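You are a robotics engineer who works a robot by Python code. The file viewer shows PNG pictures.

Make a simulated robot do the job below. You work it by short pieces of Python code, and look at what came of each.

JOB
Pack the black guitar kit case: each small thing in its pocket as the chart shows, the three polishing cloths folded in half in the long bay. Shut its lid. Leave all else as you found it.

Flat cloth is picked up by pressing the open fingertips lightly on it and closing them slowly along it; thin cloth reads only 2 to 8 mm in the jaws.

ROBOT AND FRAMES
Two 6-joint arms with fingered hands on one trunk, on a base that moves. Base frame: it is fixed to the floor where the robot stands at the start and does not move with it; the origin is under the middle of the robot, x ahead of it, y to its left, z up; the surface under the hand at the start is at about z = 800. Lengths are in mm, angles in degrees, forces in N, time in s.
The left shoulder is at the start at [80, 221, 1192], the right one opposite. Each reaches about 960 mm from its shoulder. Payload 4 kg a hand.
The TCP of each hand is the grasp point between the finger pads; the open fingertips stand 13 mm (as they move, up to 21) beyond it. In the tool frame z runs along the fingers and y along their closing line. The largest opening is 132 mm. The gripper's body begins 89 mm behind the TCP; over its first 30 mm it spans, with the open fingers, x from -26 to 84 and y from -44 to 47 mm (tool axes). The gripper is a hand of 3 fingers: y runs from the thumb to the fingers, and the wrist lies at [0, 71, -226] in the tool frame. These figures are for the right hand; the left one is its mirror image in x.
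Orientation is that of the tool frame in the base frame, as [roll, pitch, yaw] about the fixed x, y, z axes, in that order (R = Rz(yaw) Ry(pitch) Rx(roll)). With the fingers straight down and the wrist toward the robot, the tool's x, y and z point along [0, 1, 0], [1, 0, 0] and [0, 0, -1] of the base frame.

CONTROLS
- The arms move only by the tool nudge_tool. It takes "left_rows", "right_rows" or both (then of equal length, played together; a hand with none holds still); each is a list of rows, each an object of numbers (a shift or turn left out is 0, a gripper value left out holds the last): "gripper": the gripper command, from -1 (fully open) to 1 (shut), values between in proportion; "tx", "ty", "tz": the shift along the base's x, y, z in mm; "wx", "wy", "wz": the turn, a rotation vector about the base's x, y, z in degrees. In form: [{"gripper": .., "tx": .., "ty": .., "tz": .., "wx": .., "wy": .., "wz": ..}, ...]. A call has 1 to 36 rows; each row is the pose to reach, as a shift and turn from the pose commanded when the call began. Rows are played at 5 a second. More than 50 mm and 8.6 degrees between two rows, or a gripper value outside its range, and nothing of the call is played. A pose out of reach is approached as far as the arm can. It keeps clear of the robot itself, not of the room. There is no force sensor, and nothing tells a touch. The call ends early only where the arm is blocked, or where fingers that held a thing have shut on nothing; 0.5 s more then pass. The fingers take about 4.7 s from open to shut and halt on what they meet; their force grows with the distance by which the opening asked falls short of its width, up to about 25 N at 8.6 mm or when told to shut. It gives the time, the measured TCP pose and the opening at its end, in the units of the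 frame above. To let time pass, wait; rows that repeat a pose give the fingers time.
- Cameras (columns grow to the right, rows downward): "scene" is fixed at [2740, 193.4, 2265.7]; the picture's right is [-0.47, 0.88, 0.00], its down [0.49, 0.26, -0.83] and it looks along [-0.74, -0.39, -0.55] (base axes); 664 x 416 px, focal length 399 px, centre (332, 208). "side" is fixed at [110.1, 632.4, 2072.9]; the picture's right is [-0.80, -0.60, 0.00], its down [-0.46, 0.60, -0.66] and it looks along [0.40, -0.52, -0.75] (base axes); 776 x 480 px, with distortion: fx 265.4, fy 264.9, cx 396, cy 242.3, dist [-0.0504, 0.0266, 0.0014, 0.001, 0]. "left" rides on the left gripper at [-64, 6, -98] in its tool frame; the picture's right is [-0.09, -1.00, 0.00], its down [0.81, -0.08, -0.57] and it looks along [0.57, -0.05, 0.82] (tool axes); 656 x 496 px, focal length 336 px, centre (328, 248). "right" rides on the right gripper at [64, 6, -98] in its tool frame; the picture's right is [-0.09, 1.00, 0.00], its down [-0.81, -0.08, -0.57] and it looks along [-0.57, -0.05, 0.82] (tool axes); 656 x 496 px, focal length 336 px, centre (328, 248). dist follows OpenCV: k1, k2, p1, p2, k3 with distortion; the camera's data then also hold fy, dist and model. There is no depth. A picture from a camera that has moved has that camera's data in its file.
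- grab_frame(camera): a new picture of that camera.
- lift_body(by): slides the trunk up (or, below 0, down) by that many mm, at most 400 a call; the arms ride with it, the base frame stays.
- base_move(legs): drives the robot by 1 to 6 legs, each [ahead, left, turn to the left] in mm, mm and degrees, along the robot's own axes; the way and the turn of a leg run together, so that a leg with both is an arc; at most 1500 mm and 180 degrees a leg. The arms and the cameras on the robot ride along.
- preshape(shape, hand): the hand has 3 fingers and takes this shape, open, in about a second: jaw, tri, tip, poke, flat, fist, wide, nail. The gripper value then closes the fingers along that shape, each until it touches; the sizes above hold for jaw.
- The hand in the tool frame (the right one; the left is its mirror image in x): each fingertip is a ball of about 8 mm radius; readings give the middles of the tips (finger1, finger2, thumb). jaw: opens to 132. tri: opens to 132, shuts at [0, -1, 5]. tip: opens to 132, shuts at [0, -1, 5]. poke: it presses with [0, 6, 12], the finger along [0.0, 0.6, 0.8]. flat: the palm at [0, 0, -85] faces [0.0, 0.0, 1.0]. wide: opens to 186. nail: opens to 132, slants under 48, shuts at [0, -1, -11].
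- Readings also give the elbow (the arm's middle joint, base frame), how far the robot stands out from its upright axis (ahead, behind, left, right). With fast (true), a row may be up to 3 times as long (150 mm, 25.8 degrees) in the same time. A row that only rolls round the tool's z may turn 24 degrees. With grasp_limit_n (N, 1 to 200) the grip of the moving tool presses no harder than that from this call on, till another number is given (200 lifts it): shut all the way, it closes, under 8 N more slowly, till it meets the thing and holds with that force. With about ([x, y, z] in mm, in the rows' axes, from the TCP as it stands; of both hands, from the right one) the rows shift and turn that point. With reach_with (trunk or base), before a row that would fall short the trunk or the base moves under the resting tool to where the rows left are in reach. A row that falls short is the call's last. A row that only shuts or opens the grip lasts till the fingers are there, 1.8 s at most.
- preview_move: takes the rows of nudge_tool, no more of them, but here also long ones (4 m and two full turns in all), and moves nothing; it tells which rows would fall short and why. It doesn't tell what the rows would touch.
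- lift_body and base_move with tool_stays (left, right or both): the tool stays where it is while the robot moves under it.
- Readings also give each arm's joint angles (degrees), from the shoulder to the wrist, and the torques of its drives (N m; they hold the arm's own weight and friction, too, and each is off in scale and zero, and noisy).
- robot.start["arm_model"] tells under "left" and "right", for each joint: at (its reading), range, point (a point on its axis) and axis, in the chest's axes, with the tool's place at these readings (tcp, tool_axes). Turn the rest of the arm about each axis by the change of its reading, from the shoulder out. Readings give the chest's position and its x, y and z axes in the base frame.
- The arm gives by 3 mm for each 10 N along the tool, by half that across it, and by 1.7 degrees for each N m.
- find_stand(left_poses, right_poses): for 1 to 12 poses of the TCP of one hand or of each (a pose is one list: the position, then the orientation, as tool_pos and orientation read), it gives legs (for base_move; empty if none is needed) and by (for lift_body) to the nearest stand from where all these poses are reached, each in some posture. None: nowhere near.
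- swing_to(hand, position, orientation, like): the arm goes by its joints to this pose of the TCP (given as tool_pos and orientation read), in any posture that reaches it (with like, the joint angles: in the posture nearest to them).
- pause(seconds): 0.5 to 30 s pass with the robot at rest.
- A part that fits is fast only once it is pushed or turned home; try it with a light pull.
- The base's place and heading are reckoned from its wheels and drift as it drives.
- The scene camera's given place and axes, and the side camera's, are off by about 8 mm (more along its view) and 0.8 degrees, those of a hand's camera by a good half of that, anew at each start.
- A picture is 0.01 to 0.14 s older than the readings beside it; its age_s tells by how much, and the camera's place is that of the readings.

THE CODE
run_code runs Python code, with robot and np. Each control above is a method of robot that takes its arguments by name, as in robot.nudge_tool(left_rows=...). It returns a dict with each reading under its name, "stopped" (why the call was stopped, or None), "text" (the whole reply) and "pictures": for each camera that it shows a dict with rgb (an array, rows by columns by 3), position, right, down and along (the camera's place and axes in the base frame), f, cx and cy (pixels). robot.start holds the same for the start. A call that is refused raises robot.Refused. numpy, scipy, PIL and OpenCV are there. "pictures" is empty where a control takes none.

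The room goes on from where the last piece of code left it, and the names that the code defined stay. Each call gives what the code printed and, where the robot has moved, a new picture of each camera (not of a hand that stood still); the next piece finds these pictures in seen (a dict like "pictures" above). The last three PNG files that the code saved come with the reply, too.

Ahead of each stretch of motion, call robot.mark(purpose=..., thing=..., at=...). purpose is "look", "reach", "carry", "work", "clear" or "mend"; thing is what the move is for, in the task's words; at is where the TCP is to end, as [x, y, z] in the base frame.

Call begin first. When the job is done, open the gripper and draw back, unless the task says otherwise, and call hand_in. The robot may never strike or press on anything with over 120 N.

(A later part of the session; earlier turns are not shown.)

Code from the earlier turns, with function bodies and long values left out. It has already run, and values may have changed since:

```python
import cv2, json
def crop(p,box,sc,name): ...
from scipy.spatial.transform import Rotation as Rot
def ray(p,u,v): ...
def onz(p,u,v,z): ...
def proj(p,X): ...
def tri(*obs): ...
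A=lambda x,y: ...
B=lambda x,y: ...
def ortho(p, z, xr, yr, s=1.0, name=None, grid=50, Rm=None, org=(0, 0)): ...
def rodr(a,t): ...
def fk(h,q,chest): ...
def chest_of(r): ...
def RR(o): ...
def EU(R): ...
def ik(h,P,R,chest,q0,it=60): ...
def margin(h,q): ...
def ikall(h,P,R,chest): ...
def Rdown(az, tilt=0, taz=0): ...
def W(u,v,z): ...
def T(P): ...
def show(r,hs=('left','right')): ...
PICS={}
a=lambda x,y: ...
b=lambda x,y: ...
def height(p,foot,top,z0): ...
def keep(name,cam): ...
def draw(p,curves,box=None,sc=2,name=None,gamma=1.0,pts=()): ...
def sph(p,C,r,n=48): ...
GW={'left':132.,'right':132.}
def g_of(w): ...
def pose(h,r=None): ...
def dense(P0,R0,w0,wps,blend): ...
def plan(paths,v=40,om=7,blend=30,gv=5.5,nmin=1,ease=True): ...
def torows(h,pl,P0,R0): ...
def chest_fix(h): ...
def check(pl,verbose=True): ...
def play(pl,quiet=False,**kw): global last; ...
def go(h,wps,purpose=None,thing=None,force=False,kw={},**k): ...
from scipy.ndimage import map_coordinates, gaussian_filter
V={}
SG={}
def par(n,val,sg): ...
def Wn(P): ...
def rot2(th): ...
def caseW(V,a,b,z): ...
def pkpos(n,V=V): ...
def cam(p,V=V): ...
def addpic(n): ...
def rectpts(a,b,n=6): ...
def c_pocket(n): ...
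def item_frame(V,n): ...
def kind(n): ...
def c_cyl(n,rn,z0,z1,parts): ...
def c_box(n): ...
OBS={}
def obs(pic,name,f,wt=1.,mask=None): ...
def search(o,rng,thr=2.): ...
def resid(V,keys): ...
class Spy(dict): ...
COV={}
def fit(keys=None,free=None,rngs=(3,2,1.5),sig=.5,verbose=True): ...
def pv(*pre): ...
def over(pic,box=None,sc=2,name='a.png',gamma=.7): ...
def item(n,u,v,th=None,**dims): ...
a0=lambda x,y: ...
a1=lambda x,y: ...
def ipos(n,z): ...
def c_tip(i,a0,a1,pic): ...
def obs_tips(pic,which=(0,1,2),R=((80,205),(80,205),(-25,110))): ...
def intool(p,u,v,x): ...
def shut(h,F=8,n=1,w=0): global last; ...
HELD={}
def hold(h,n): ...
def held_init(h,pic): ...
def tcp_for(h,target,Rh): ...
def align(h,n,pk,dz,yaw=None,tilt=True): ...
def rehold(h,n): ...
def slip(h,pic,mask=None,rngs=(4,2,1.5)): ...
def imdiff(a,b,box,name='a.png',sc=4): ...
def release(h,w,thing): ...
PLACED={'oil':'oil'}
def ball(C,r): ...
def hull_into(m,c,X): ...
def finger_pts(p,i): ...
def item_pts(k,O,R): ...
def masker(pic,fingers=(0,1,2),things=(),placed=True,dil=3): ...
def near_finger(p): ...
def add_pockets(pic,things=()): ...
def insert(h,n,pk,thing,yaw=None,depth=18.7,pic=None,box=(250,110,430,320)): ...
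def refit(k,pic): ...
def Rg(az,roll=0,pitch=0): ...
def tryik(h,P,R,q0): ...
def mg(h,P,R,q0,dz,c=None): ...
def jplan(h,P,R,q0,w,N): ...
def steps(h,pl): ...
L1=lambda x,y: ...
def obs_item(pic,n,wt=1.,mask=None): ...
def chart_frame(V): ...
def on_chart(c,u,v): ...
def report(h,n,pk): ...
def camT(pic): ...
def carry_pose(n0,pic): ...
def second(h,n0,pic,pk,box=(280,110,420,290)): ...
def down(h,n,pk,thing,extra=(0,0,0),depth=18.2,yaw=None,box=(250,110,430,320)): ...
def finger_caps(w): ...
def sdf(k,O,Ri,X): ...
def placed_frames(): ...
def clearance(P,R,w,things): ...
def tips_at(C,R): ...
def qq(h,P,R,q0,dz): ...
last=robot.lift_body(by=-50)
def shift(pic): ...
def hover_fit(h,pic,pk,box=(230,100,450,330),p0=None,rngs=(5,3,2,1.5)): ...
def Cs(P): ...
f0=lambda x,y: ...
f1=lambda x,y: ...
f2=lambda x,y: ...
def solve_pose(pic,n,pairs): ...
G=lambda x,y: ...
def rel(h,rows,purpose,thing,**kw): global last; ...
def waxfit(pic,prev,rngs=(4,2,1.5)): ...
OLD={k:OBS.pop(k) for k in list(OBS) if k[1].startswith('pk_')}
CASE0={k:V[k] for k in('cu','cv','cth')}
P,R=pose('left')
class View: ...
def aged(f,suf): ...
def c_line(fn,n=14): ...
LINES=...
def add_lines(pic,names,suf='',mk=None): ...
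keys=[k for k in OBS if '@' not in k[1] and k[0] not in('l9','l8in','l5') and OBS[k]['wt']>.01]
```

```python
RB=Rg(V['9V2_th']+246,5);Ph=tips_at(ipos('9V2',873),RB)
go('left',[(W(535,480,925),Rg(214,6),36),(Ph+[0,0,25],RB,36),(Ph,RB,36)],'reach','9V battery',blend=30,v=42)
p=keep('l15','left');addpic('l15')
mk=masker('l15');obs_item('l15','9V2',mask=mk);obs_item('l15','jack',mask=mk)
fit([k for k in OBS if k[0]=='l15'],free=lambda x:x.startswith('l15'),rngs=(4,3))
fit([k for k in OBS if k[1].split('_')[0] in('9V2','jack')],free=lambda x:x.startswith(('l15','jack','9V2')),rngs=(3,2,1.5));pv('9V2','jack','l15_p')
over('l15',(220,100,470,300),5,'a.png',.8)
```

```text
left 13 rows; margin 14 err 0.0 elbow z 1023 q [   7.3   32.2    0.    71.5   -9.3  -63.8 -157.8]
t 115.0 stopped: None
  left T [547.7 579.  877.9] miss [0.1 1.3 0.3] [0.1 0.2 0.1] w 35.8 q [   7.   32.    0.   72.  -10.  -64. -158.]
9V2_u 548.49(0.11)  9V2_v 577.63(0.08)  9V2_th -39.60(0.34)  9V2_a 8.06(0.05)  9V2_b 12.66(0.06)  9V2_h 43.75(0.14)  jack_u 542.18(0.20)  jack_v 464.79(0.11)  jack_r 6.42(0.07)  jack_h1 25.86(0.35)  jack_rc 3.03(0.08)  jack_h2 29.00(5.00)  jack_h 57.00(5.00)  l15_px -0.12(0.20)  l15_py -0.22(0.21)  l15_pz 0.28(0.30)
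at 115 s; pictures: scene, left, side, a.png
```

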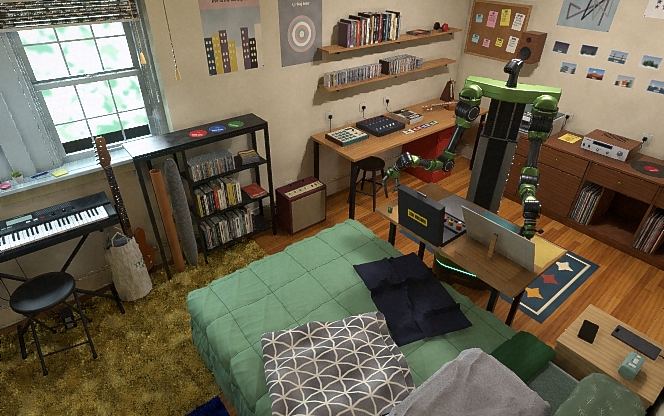

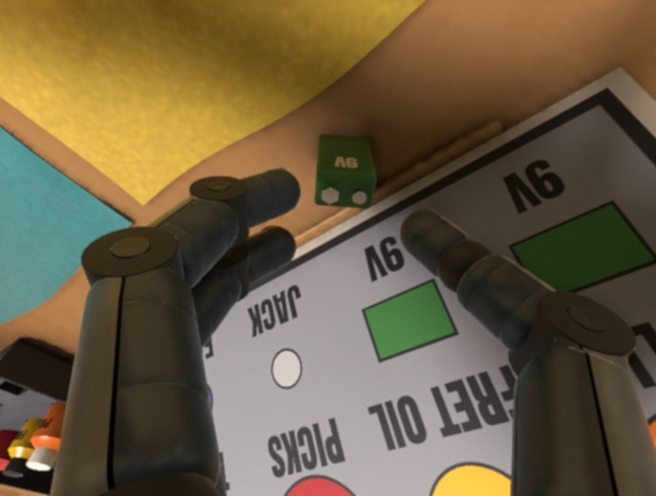

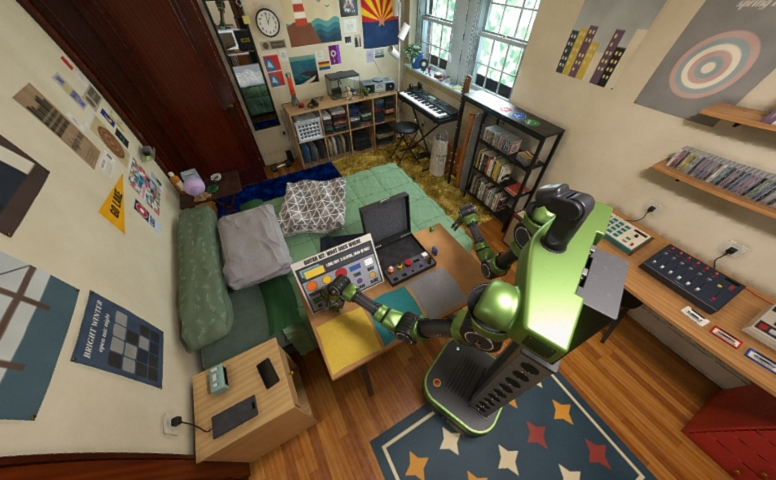

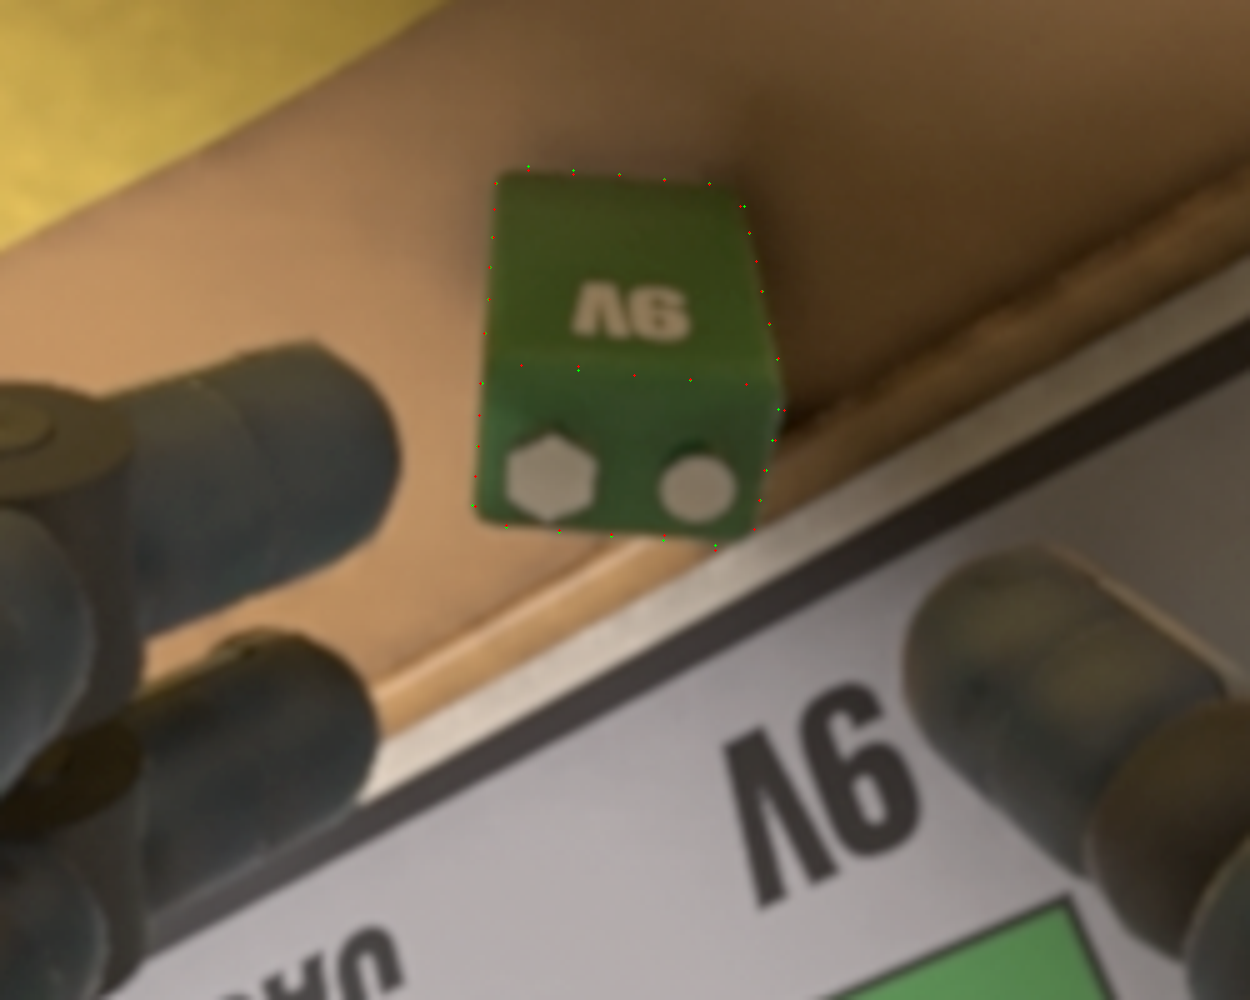

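```python
RB=Rg(V['9V2_th']+246,5)
go('left',[(tips_at(ipos('9V2',V['zt']+36.5),RB)-.5*RB[:,1],RB,35)],'reach','9V battery',v=12)
shut('left',7);hold('left','9V2');keep('l16','left')
draw(PICS['l16'],[],(250,110,450,310),4,'a.png',.6);
R1=Rg(247.4,5);tg=tcp_for('left',pkpos('9Va')+[0,0,13],R1)-shift('l14')
print(qq('left',tg,R1,[-30,25,0,70,-30,-90,-100],0),qq('left',tg+[0,0,25],R1,[-30,25,0,70,-30,-90,-100],0),clearance(tg-[0,0,31],R1,34,placed_frames()))
```

```text
left 5 rows; margin 14 err 0.0 elbow z 1061 q [   7.2   31.8    0.    66.6  -10.   -58.4 -156.7]
t 116.4 stopped: None
  left T [548.5 577.8 842.7] miss [-0.2 -0.5 -0.3] [-0.2  0.  -0.1] w 34.2 q [   7.   32.    0.   67.  -10.  -58. -157.]
t 117.7 stopped None w 20.8 tips [[-11.6, 15.6, 3.4], [12.0, 21.2, 5.4], [0.3, -17.7, 2.2]] T [548.9 578.1 842.5]
[-33, 29, 78, -42, -104, -90] [-33, 30, 80, -43, -107, -92] {'oil': [23.9, 45.3, 75.5], 'polish': [22.4, 44.0, 33.6]}
at 118 s; pictures: scene, left, side, a.png
```

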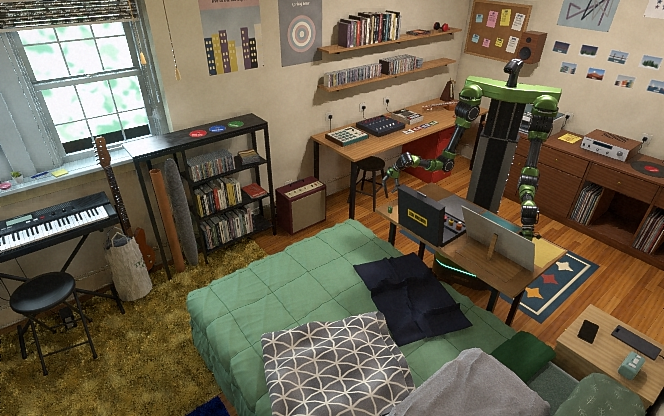

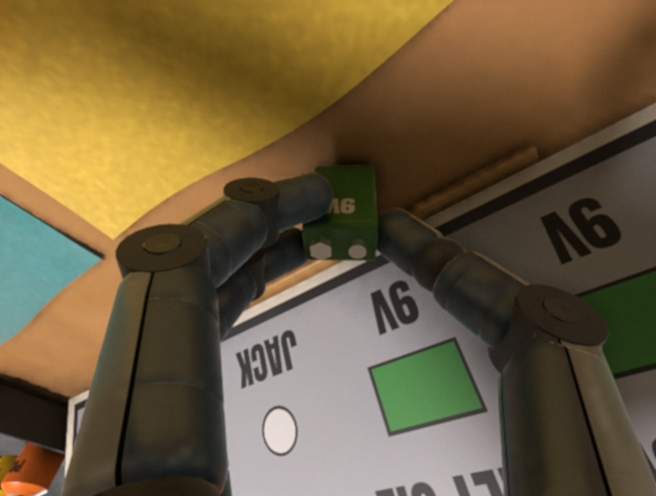

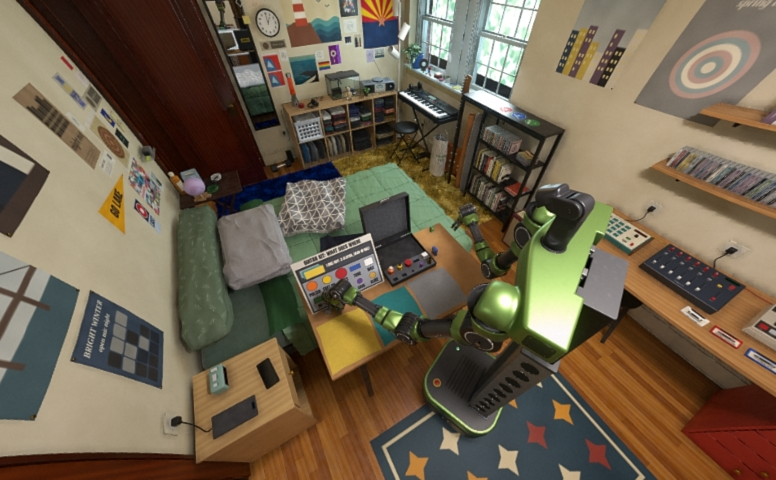

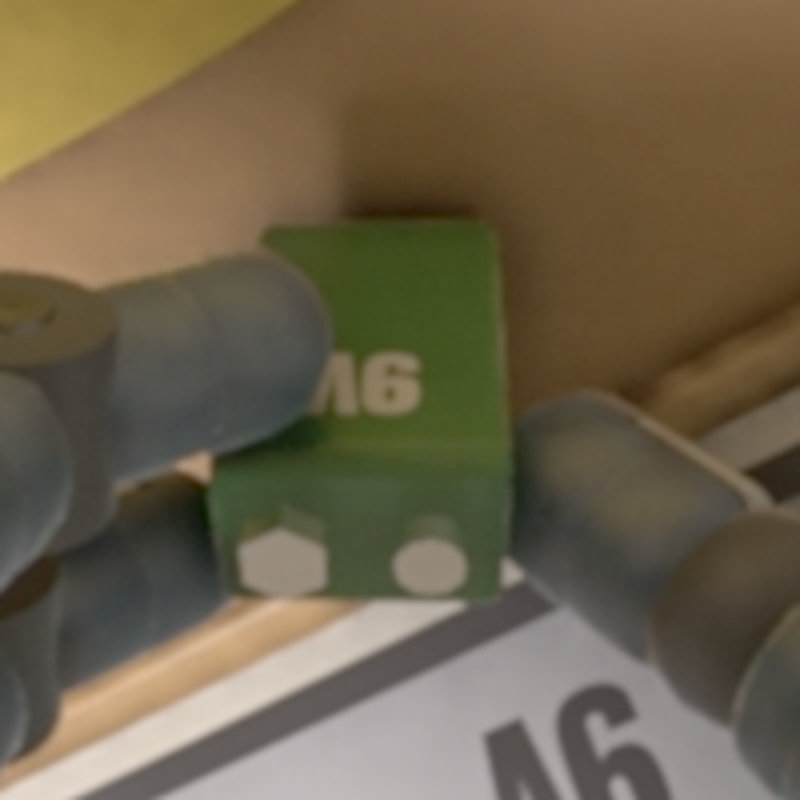

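```python
pic='l16';addpic(pic);n=held_init('left',pic)
G=lambda x,y:np.array([250+x/4-.5,110+y/4-.5]);a_,b_,H=7.7,12.4,43.8
prs=[((-a_,-b_,.3),G(264,228)),((-a_,b_,.3),G(495,219)),((-a_,-b_,H),G(212,462)),((-a_,b_,H),G(512,470)),((a_,-b_,H),G(226,598)),((a_,b_,H),G(501,601))]
print(solve_pose(pic,n,prs))
obs_item(pic,n,mask=masker(pic,fingers=(0,),placed=False,dil=1))
fit([(pic,n)],free=lambda x:'@'+pic in x,rngs=(2,1.5));pv(n)
O,Ri=item_frame(V,n);P,Rh=pose('left');print('in tool: foot',Rh.T@(O-P),'axis',Rh.T@Ri[:,2]*57.3,'long',Rh.T@Ri[:,1]*57.3)
print('tips in battery frame',[Ri.T@(P+Rh@t-O) for t in PICS[pic]['tips']])
over(pic,(250,110,450,310),4,'a.png',.6)
Pt,Rq=align('left',n,'9Va',13,0)
```

```text
[ 0.1 -1.1 -0.1  0.8  0.1  0.4 -0.5 -1.   0.4  0.2  0.   0.7]
9V2@l16_u 548.68(0.26)  9V2@l16_v 577.85(0.19)  9V2@l16_dz 1.91(0.44)  9V2@l16_ax 3.88(0.29)  9V2@l16_ay -0.40(0.35)  9V2@l16_th -33.43(0.69)
in tool: foot [-3.6  0.2 38.5] axis [  5.2   4.1 -56.9] long [ -5.8 -56.8  -4.6]
tips in battery frame [array([-12.5, -11.6,  35.2]), array([ 10.4, -19.7,  35.8]), array([ 2.8, 20.3, 35.1])]
at 118 s; pictures: a.png
```

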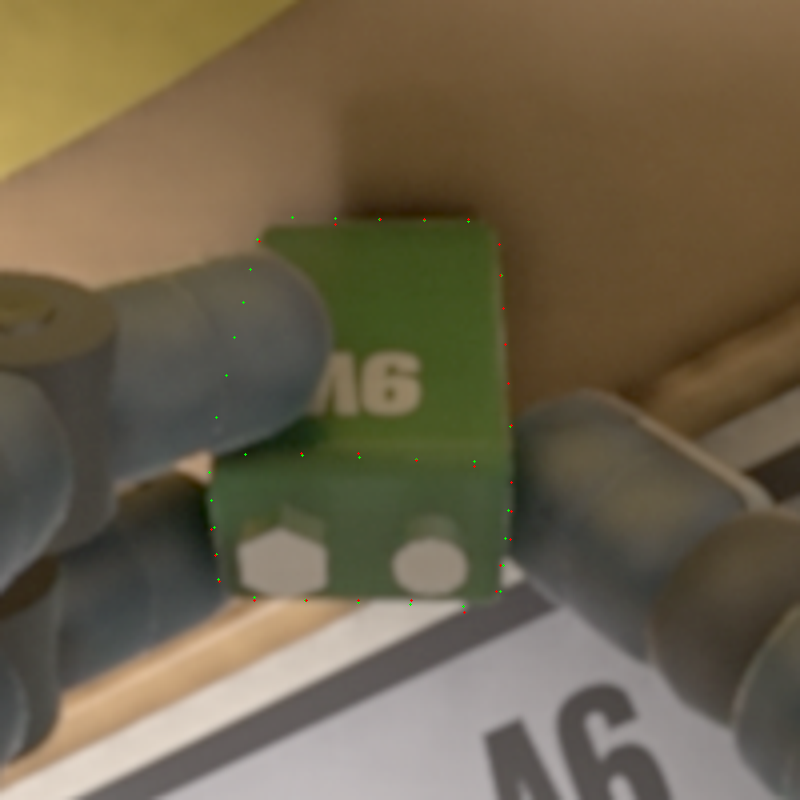

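```python
rehold('left',n);P,R=pose('left')
go('left',[(P+[0,0,14],R)],'carry','9V battery',v=8)
keep('l17','left');imdiff('l16','l17',(270,130,430,290));print(last['left_fingertips'])
```

```text
left 4 rows; margin 15 err 0.0 elbow z 1061 q [   7.2   32.     0.    68.6   -9.5  -60.7 -157.1]
t 118.9 stopped: None
  left T [549.6 577.9 856.3] miss [ 0.5 -0.4 -0.2] [ 0.  -0.1 -0.1] w 21.0 q [   7.   32.    0.   68.  -10.  -61. -157.]
[[-11.6, 15.6, 3.4], [12.0, 21.2, 5.4], [0.3, -17.7, 2.2]]
at 119 s; pictures: scene, left, side, a.png
```

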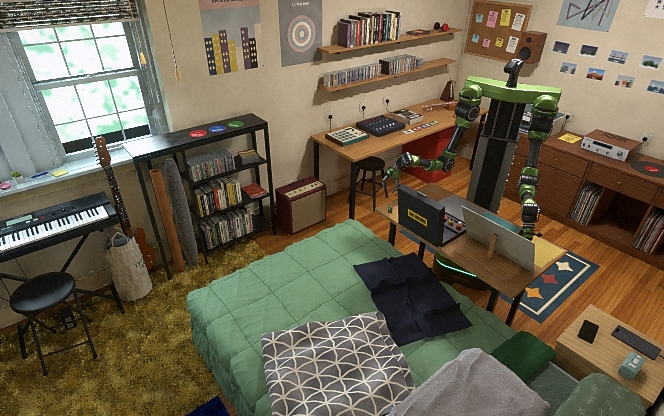

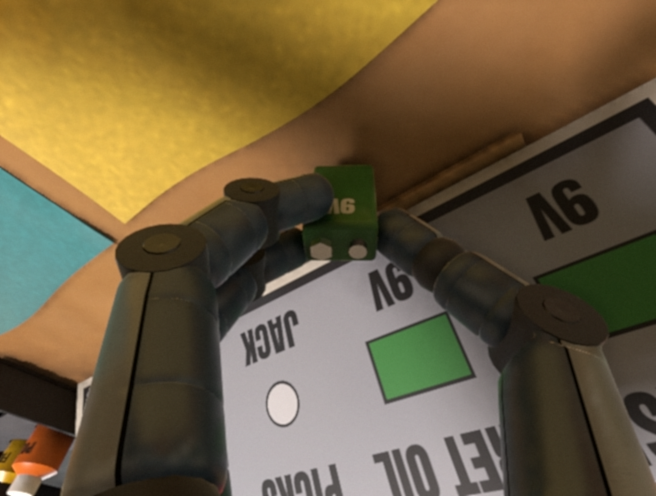

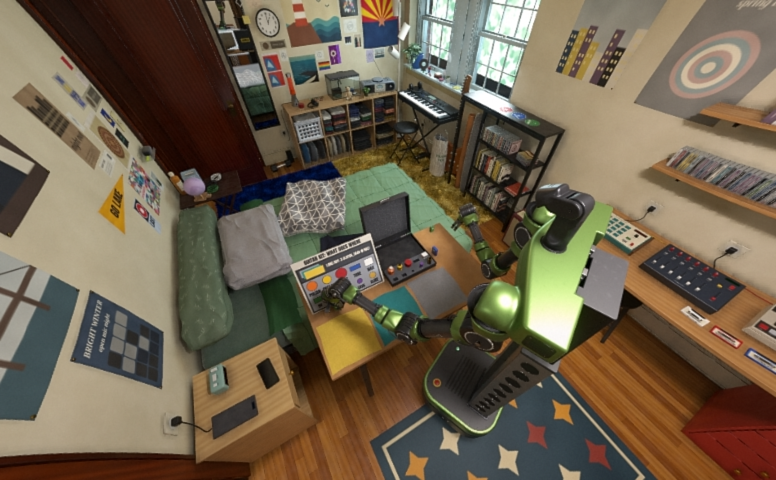

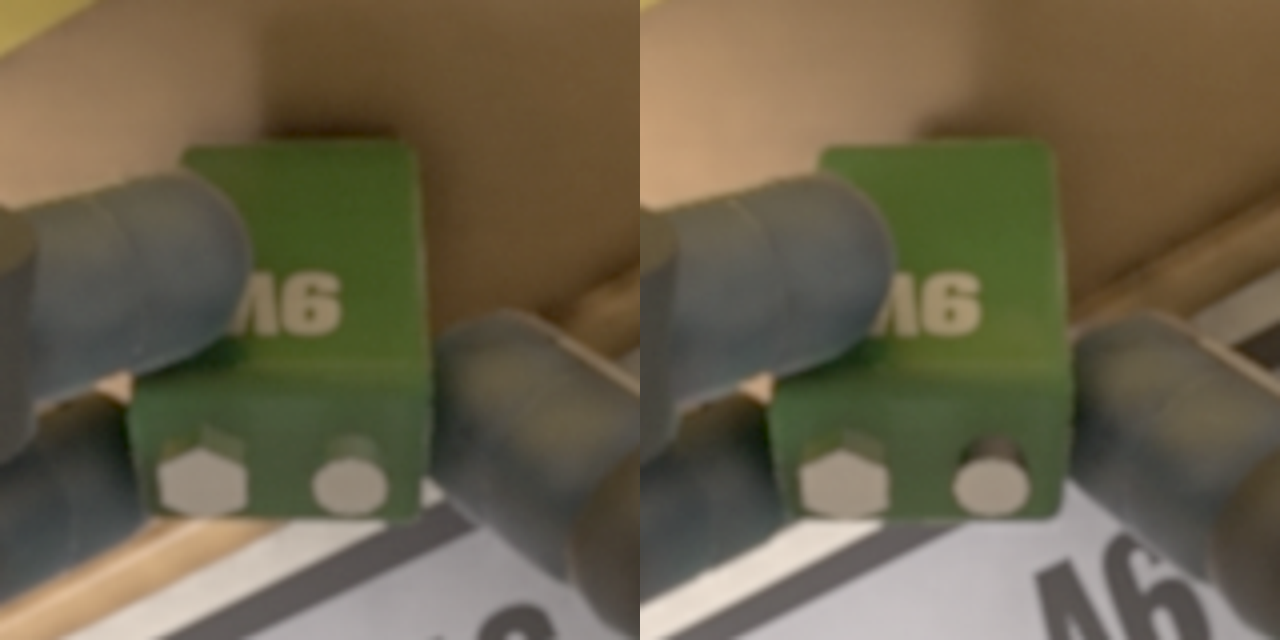

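```python
def ground(n):
    pic=n.split('@')[1];k=kind(n);a,_=camT(pic);O,Ri=item_frame(V,n)
    low=item_pts(k,O,Ri)[:,2].min()-V['zt'];d=O-a;O2=O+d*(-low/d[2]);t=T(O2)
    V[n+'_u'],V[n+'_v'],V[n+'_dz']=t[0],t[1],t[2]-V['zt'];print('slid along the ray by',T(O2-O))
def hold_from(h,n):
    p=PICS[n.split('@')[1]];O,Ri=item_frame(V,n);O=O-np.array([V[p['name']+'_p'+k] for k in'xyz'])
    HELD[h]=dict(n=kind(n),O=p['R'].T@(O-p['tcp']),R=p['R'].T@Ri)
def place_pose(h,pk,dz,Rguess,yaw=0):
    H=HELD[h];Ri=Rguess@H['R'];dR=Rot.from_rotvec(np.cross(Ri[:,2],[0,0,1.])).as_matrix()
    if yaw is not None:
        x=(dR@Ri)[:,0];d=(V['cth']-24+yaw-np.degrees(np.arctan2(x[1],x[0]))+90)%180-90;dR=rodr([0,0,1],np.radians(d))@dR
    R=dR@Rguess;return pkpos(pk)+[0,0,dz]-R@H['O'],R
nB='9V2@l16';ground(nB);hold_from('left',nB)
tg,R1=place_pose('left','9Va',12,Rg(247.4,5));tg=tg-shift('l14');print(EU(R1),T(R1[:,2]).round(2))
P,R=pose('left')
go('left',[(P+W(-6,0,62),R),(W(535,400,918),Rg(222,5)),(tg+W(-6,8,25),R1),(tg,R1)],'carry','9V battery',blend=25,v=34)
keep('l18','left');V['l16_px']=V['l14_px'];V['l16_py']=V['l14_py']
imdiff('l16','l18',(270,110,430,290),'b.png')
```

```text
slid along the ray by [ 0.5 -0.3 -1. ]
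[175.9  -5.2 -28.4] [ 0.1 -0.1 -1. ]
left 15 rows; margin 12 err 0.0 elbow z 1028 q [ -30.6   27.3    0.    80.5  -37.2 -100.7  -95.3]
t 122.3 stopped: None
  left T [561.1 229.4 878.7] miss [-1.  -0.8  0.7] [0.1 0.2 0.1] w 18.8 q [ -31.   27.    0.   81.  -37. -101.  -95.]
at 122 s; pictures: scene, left, side, b.png
```

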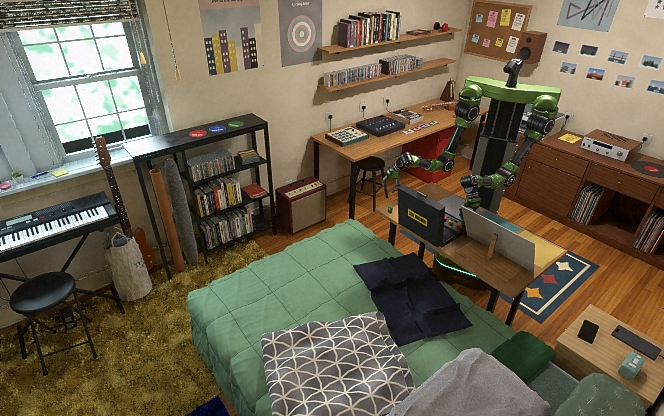

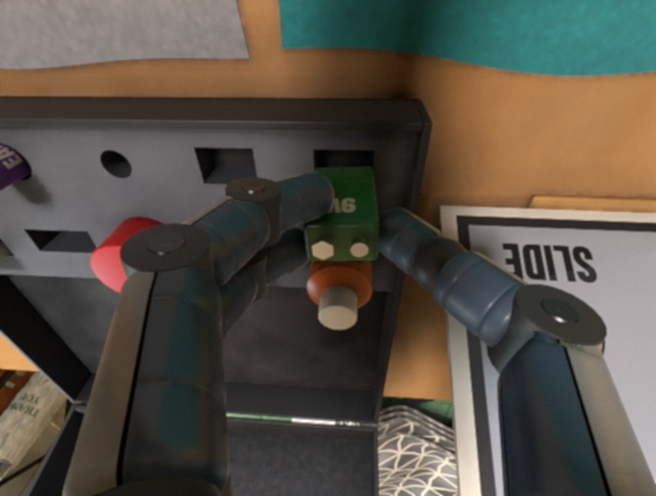

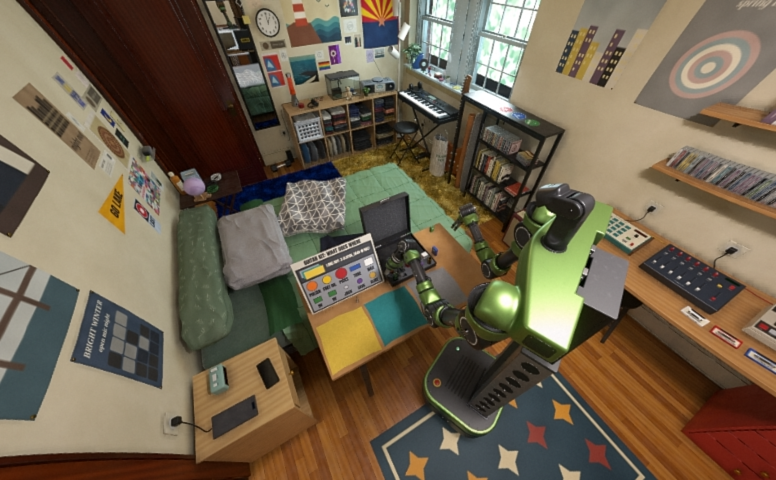

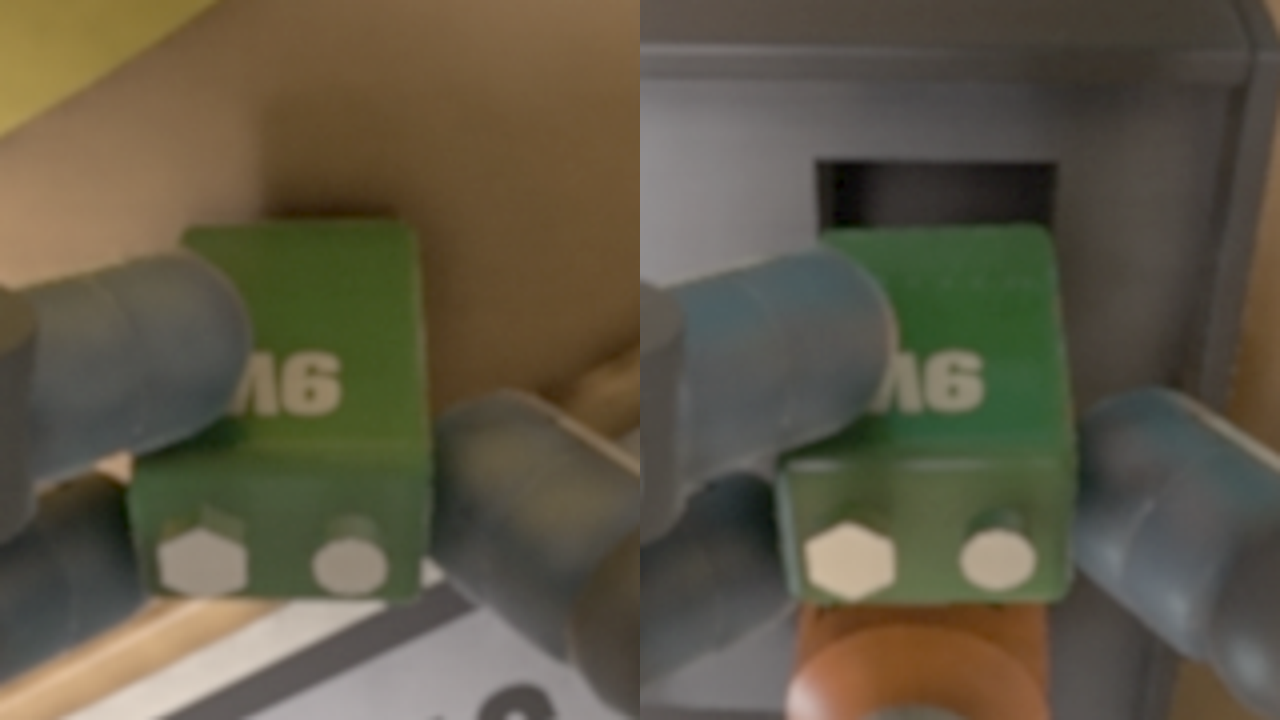

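```python
def locate(pic,n,p0,lines=('front_foot','left_top','right_top','foam_back'),rngs=(4,2,1.5)):
    for k in'xyz': par(pic+'_p'+k,V[p0+'_p'+k] if p0 else 0,1.5 if k!='z' else .8);par(pic+'_w'+k,0,.15 if k!='z' else .4)
    add_pockets(pic,[n]);mk=masker(pic,things=[n]);c=cam(PICS[pic])
    ok=[l for l in lines if ((c_line(LINES[l])(V,c)[0]-c['position'])@c['along']).min()>25]
    add_lines(pic,ok,mk=mk)
    fit([k for k in OBS if k[0]==pic and k[1][:3] in('pk_','ln_')],free=lambda x:x.startswith(pic+'_'),rngs=rngs,verbose=1)
def set_from_cam(n,Oc,Rc):
    a,A_=camT(n.split('@')[1]);t=T(a+A_@Oc);e=EU(A_@Rc)
    V[n+'_u'],V[n+'_v'],V[n+'_dz'],V[n+'_ax'],V[n+'_ay'],V[n+'_th']=t[0],t[1],t[2]-V['zt'],e[0],e[1],e[2]+24
INCAM={}
def hover_fit(h,pic,pk,box=(230,100,450,330),p0=None,rngs=(4,2,1.5),lines=('front_foot','left_top','right_top','foam_back')):
    if pic not in PICS: keep(pic,h)
    for k in[k for k in OBS if k[0]==pic]: del OBS[k]
    addpic(pic);n=held_init(h,pic);p=PICS[pic];SG[n+'_dz']=(V[n+'_dz'],2)
    obs_item(pic,n,mask=masker(pic,fingers=(near_finger(p),),placed=False,dil=1))
    fit([k for k in OBS if k[0]==pic],free=lambda x:'@'+pic in x,rngs=rngs,verbose=1)
    a,A_=camT(pic);O,Ri=item_frame(V,n);P,Rh=pose(h);ch=Rh.T@(O-P)-HELD[h]['O'];print('in-hand change',ch,'sd',[round(float(COV[n+s]),2) for s in('_u','_v','_dz','_ax','_ay','_th')])
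    d=O-a;O=O-d*((Rh@ch)[2]/d[2])*.8      # height is known from the grasp
    INCAM[h]=(A_.T@(O-a),A_.T@Ri)
    locate(pic,n,p0,lines);set_from_cam(n,*INCAM[h])
    report(h,n,pk);print('pic sd',[round(float(COV.get(pic+'_p'+k,-1)),2) for k in'xyz']);over(pic,box,4,'a.png',.55);return n
n=hover_fit('left','l18','9Va',(90,80,450,300),'l14')
```

```text
in-hand change [ 0.7 -0.1 -0.9] sd [0.21, 0.22, 0.36, 0.32, 0.25, 0.53]
('l18', 'pk_9Vb') 16 med 0.50
('l18', 'pk_jack') 24 med 0.61
('l18', 'ln_left_top') 11 med 0.46
('l18', 'ln_right_top') 1 med 1.41
foot-pocket [ 0.4  0.5 12.7] axis(T) [-0.9  1.2 57.3] yaw 2.2 pic shift [ 1.5  1.5 -0.2]
pic sd [0.34, 0.19, 0.27]
at 122 s; pictures: a.png
```

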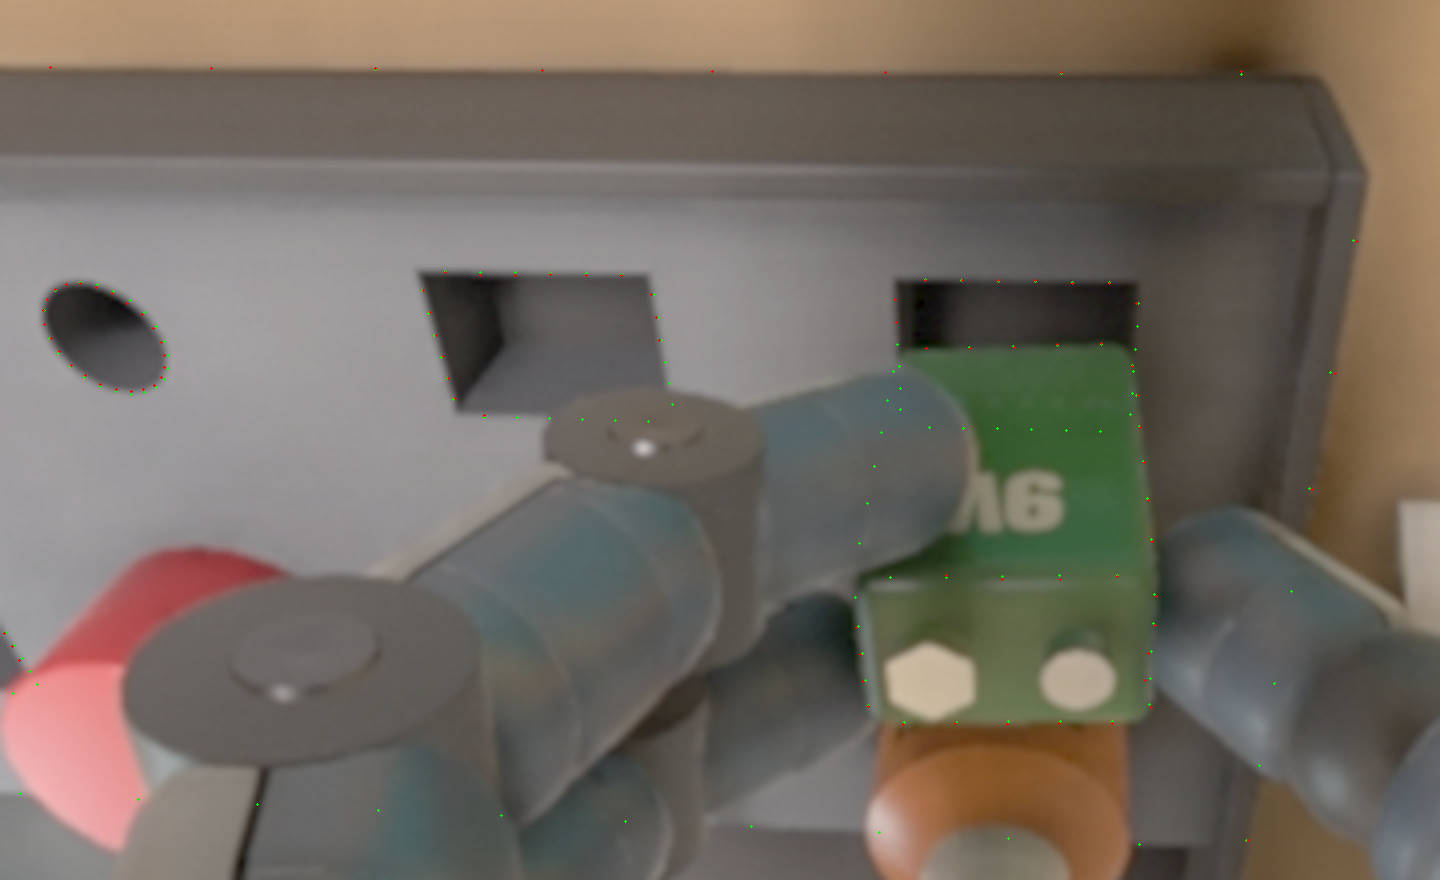

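```python
def mouth(h,n,pk,pic,thing,yaw=None,dz=1.8,box=(290,130,410,290),bias=(0,0,0),lines=('front_foot','left_top','right_top','foam_back')):
    Pt,Rq=align(h,n,pk,dz,yaw);rehold(h,n);p0=n.split('@')[1]
    go(h,[(Pt+W(*bias),Rq)],'carry',thing,v=7)
    keep(pic,h);addpic(pic);m=held_init(h,pic);set_from_cam(m,*INCAM[h])
    locate(pic,m,p0,lines,rngs=(3,2,1.5));set_from_cam(m,*INCAM[h]);report(h,m,pk)
    obs_item(pic,m);obs(pic,'pk_'+pk,c_pocket(pk));over(pic,box,7,'a.png',.55)
    for k in[k for k in OBS if k[0]==pic and ('@' in k[1] or k[1]=='pk_'+pk)]: del OBS[k]
    return m
n=mouth('left',n,'9Va','l19','9V battery',0,bias=(-.3,0,0))
```

```text
left 4 rows; margin 14 err 0.0 elbow z 1044 q [-31.1  27.2   0.   78.6 -38.  -99.1 -96.3]
t 123.6 stopped: None
  left T [561.2 228.4 867. ] miss [ 0.2  0.3 -0.9] [ 0.1 -0.3  0.1] w 18.8 q [-31.  27.   0.  78. -38. -99. -96.]
('l19', 'pk_tuner') 15 med 0.61
('l19', 'pk_9Va') 6 med 0.48
('l19', 'pk_9Vb') 11 med 0.50
('l19', 'pk_jack') 24 med 0.50
foot-pocket [-0.   0.2  0.9] axis(T) [-0.2 -0.  57.3] yaw 0.0 pic shift [ 1.6  1.6 -0.3]
at 124 s; pictures: scene, left, side, a.png
```

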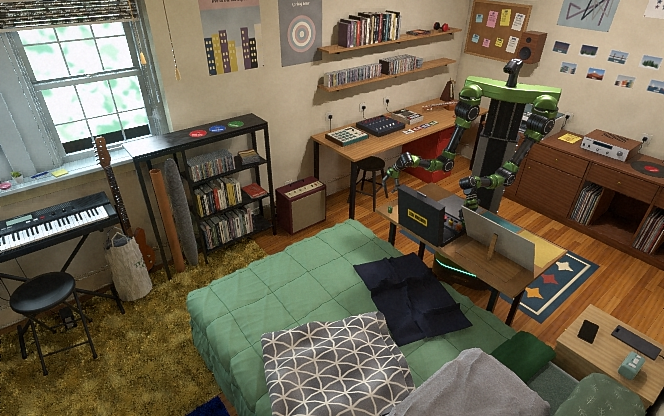

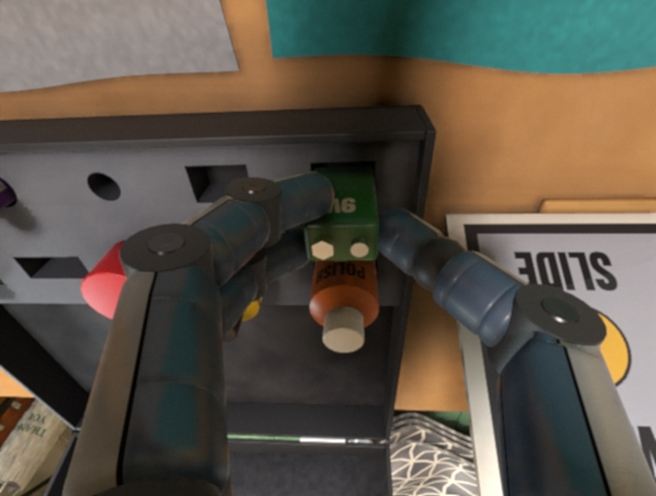

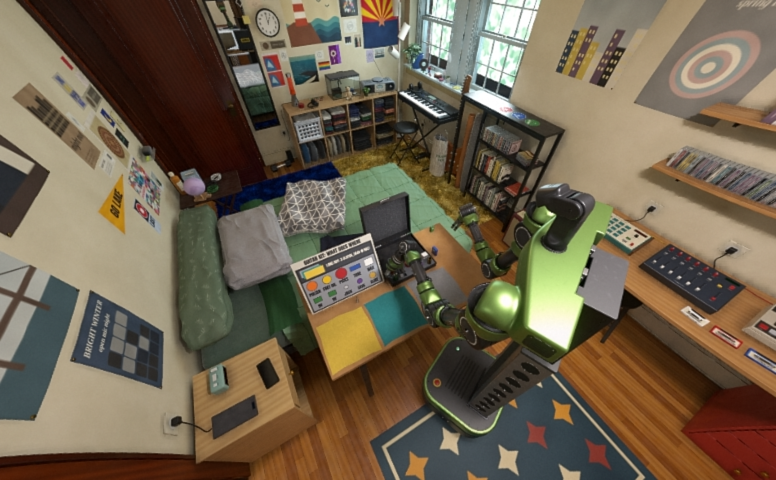

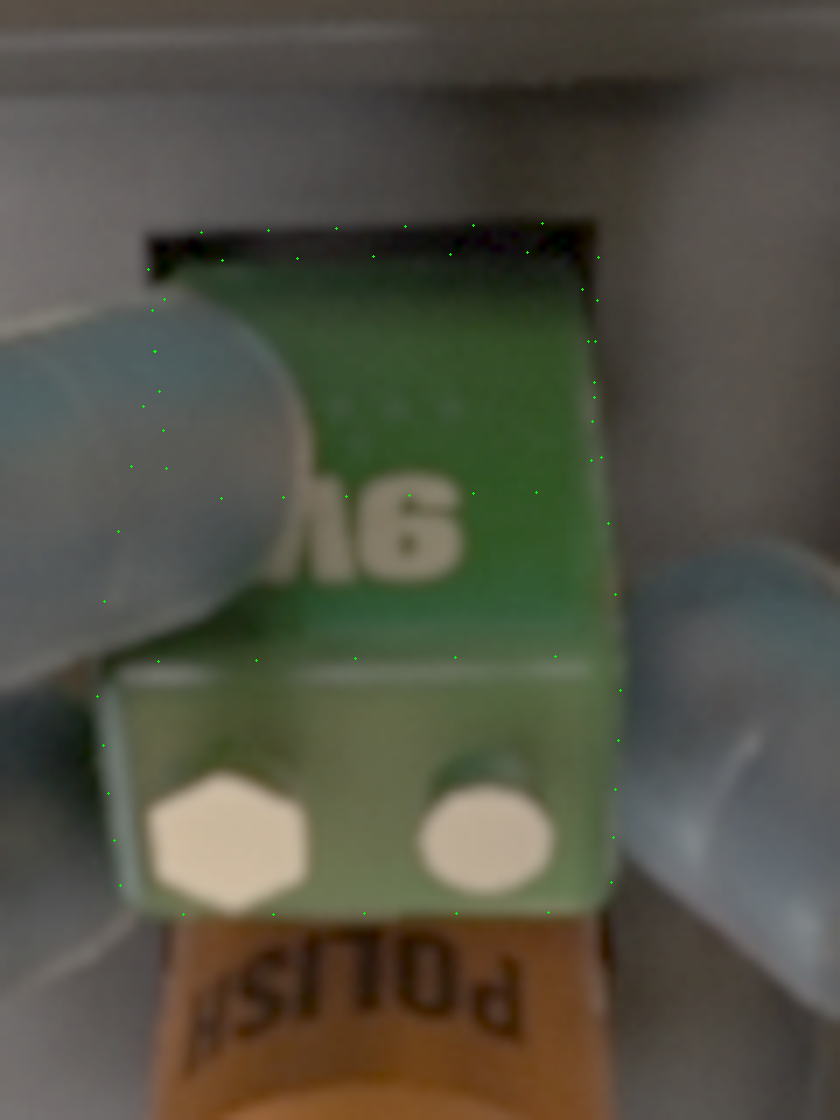

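```python
def item_shift(a,b,n):
    c=cam(PICS[a]);O,Ri=item_frame(V,n);k=kind(n);X=item_pts(k,O,Ri);X=X[(X-O)@Ri[:,2]>(20 if k!='jack' else 15)]
    uv=proj(c,X);x0,y0=np.floor(uv.min(0)-3).astype(int);x1,y1=np.ceil(uv.max(0)+3).astype(int)
    m=np.zeros((496,656),np.uint8);cv2.fillConvexPoly(m,cv2.convexHull(uv.astype(np.int32)),1);m=cv2.dilate(m,np.ones((3,3),np.uint8))
    def gr(p):
        g=gaussian_filter(np.log(p['rgb'].astype(float)+8),(1,1,0));return np.sqrt(sum(np.gradient(g[...,i],axis=j)**2 for i in range(3) for j in(0,1))).astype(np.float32)
    A_,B_=gr(PICS[a]),gr(PICS[b]);r=cv2.matchTemplate(B_[y0-10:y1+10,x0-10:x1+10],A_[y0:y1,x0:x1],cv2.TM_CCOEFF_NORMED,mask=m[y0:y1,x0:x1].astype(np.float32))
    i,j=np.unravel_index(np.nanargmax(r),r.shape);return np.array([j-10,i-10]),float(r[i,j])
def seat(h,n,pk,thing,yaw=None,bias=(0,0,0),depth=17.6,box=(270,120,430,300)):
    pre=n.split('@')[1];Pt,Rq=align(h,n,pk,-4,yaw,tilt=False);Pt=Pt+W(*bias);P,R=pose(h);Rq=R
    robot.mark(purpose='carry',thing=thing,at=(Pt-[0,0,depth-4]).round(1).tolist())
    zs=[P[2]-.7,(P[2]+Pt[2])/2,Pt[2]]
    play({h:[(np.r_[Pt[:2],z],Rq,GW[h]) for z in zs]})
    keep(pre+'a',h);s,q=item_shift(pre,pre+'a',n);P,R=pose(h);print('in-hand picture shift',s,round(q,2),'short by %.1f'%(P[2]-Pt[2]))
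    if np.abs(s).max()>1 or P[2]-Pt[2]>1.6:
        imdiff(pre,pre+'a',box);print('NOT CONTINUED');return False
    d=depth-4+(P[2]-Pt[2]);rel(h,[(0,0,-d*f) for f in(.3,.62,.87,1)],'carry',thing)
    keep(pre+'b',h);print('in-hand picture shift',item_shift(pre,pre+'b',n));imdiff(pre,pre+'b',box);return True
seat('left',n,'9Va','9V battery',bias=(-.2,0,0))
```

```text
t 124.5 stopped: None
  left T [561.4 228.  862.6] miss [ 0.2 -0.3  0.5] [0. 0. 0.] w 18.8 q [-31.  27.   0.  78. -38. -98. -96.]
in-hand picture shift [0 0] 0.97 short by 0.5
t 125.6 None moved [  0.1   0.1 -14.6] T [561.4 228.2 848. ] w 18.8
in-hand picture shift (array([0, 0]), 0.9549170732498169)
at 126 s; pictures: scene, left, side, a.png
```

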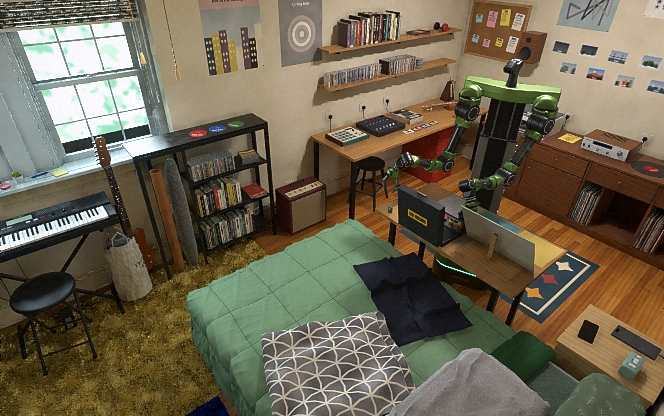

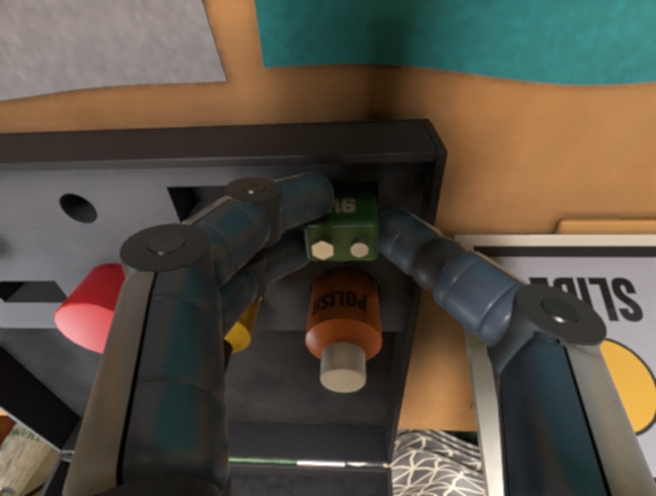

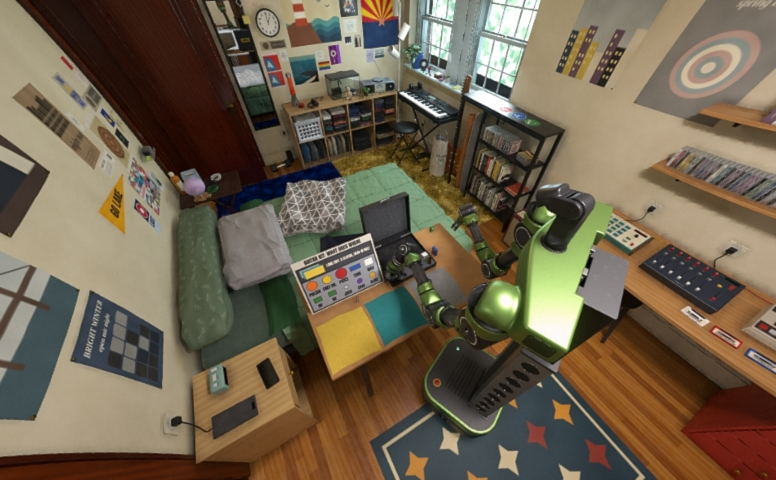

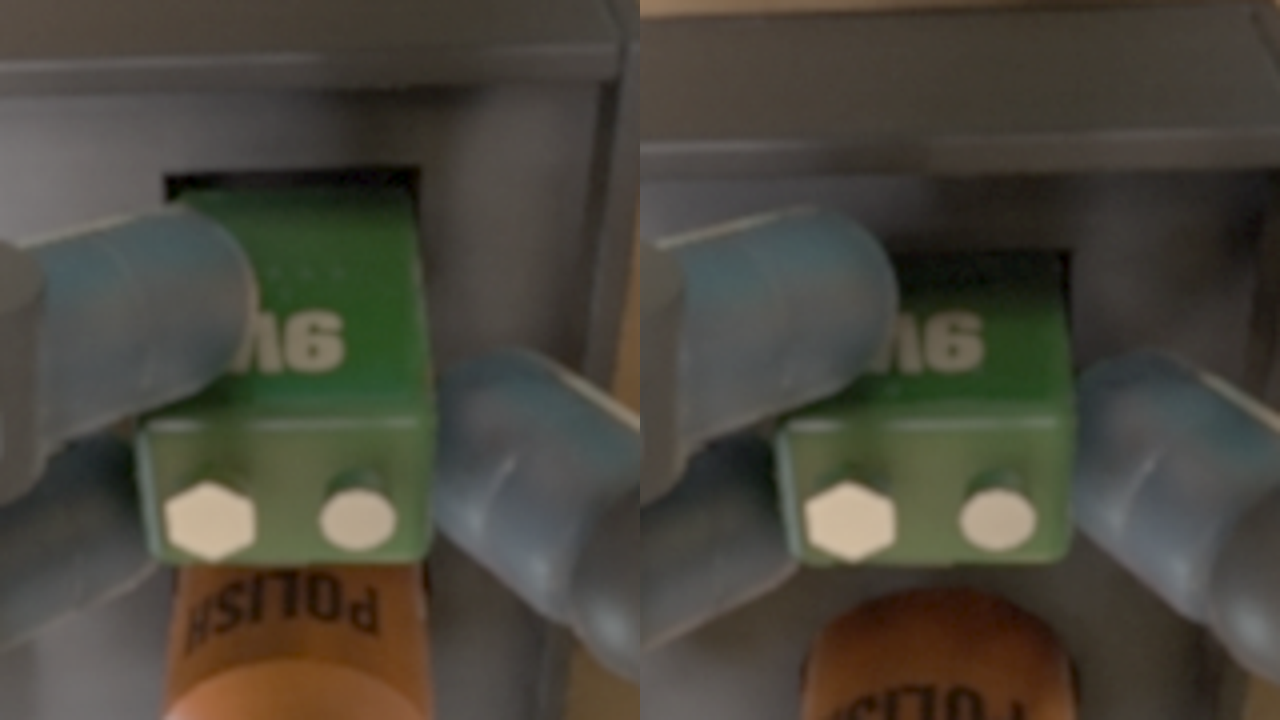

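```python
for az in(240,247,255):
    R=Rg(az,0);print(az,*[qq('left',pkpos('jack')+[0,0,z],R,[-30,25,0,70,-30,-90,-100],0) for z in(17,40,70)],qq('left',ipos('jack',829),R,[0,25,0,70,-30,-90,-100],0))
release('left',31,'9V battery');PLACED['9Va']='9V2'
P,R=pose('left');RJ=Rg(236);Ph=tips_at(ipos('jack',868),RJ)-3*RJ[:,1]
go('left',[(P+W(-3,0,45),R,31),(W(535,380,905),Rg(240,2),29),(Ph+[0,0,22],RJ,27),(Ph,RJ,27)],'reach','jack plug',blend=25,v=36)
p=keep('l20','left');addpic('l20')
obs_item('l20','jack',mask=masker('l20'))
fit([k for k in OBS if k[0]=='l20'],free=lambda x:x.startswith('l20'),rngs=(3,2))
fit([k for k in OBS if k[1].split('_')[0]=='jack'],free=lambda x:x.startswith(('l20','jack')),rngs=(2,1.5));pv('jack','l20_p')
over('l20',(270,100,420,290),6,'a.png',.8)
```

```text
240 [-43, 36, 60, -40, -102, -83] [-43, 36, 64, -41, -105, -86] [-43, 36, 68, -42, -109, -89] [-8, 29, 69, -37, -82, -112]
247 [-43, 37, 57, -39, -106, -77] [-43, 37, 61, -40, -108, -79] [-43, 38, 65, -41, -112, -83] [-8, 31, 66, -39, -85, -105]
255 [-43, 39, 53, -38, -109, -70] [-43, 39, 58, -38, -112, -72] - [-8, 33, 63, -40, -89, -98]
t 126.7 stopped None w 31.5 tips [[-12.7, 23.5, 5.3], [12.2, 24.3, 5.0], [0.9, -24.0, 3.7]] T [561.5 228.2 848.3]
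left 11 rows; margin 14 err 0.0 elbow z 1038 q [  -7.3   29.1    0.    76.1  -35.2  -84.9 -119.5]
t 129.5 stopped: None
  left T [542.  467.7 872.7] miss [-0.6  0.2  0.1] [ 0.1  0.2 -0. ] w 27.0 q [  -7.   29.    0.   76.  -35.  -85. -120.]
('l20', 'jack_cap') 16 med 0.59
jack_u 542.37(0.17)  jack_v 464.74(0.10)  jack_r 6.56(0.05)  jack_h1 26.00(0.29)  jack_rc 3.23(0.05)  jack_h2 29.02(5.00)  jack_h 56.99(5.00)  l20_px -0.50(0.21)  l20_py 0.09(0.19)  l20_pz -0.33(0.33)
at 129 s; pictures: scene, left, side, a.png
```

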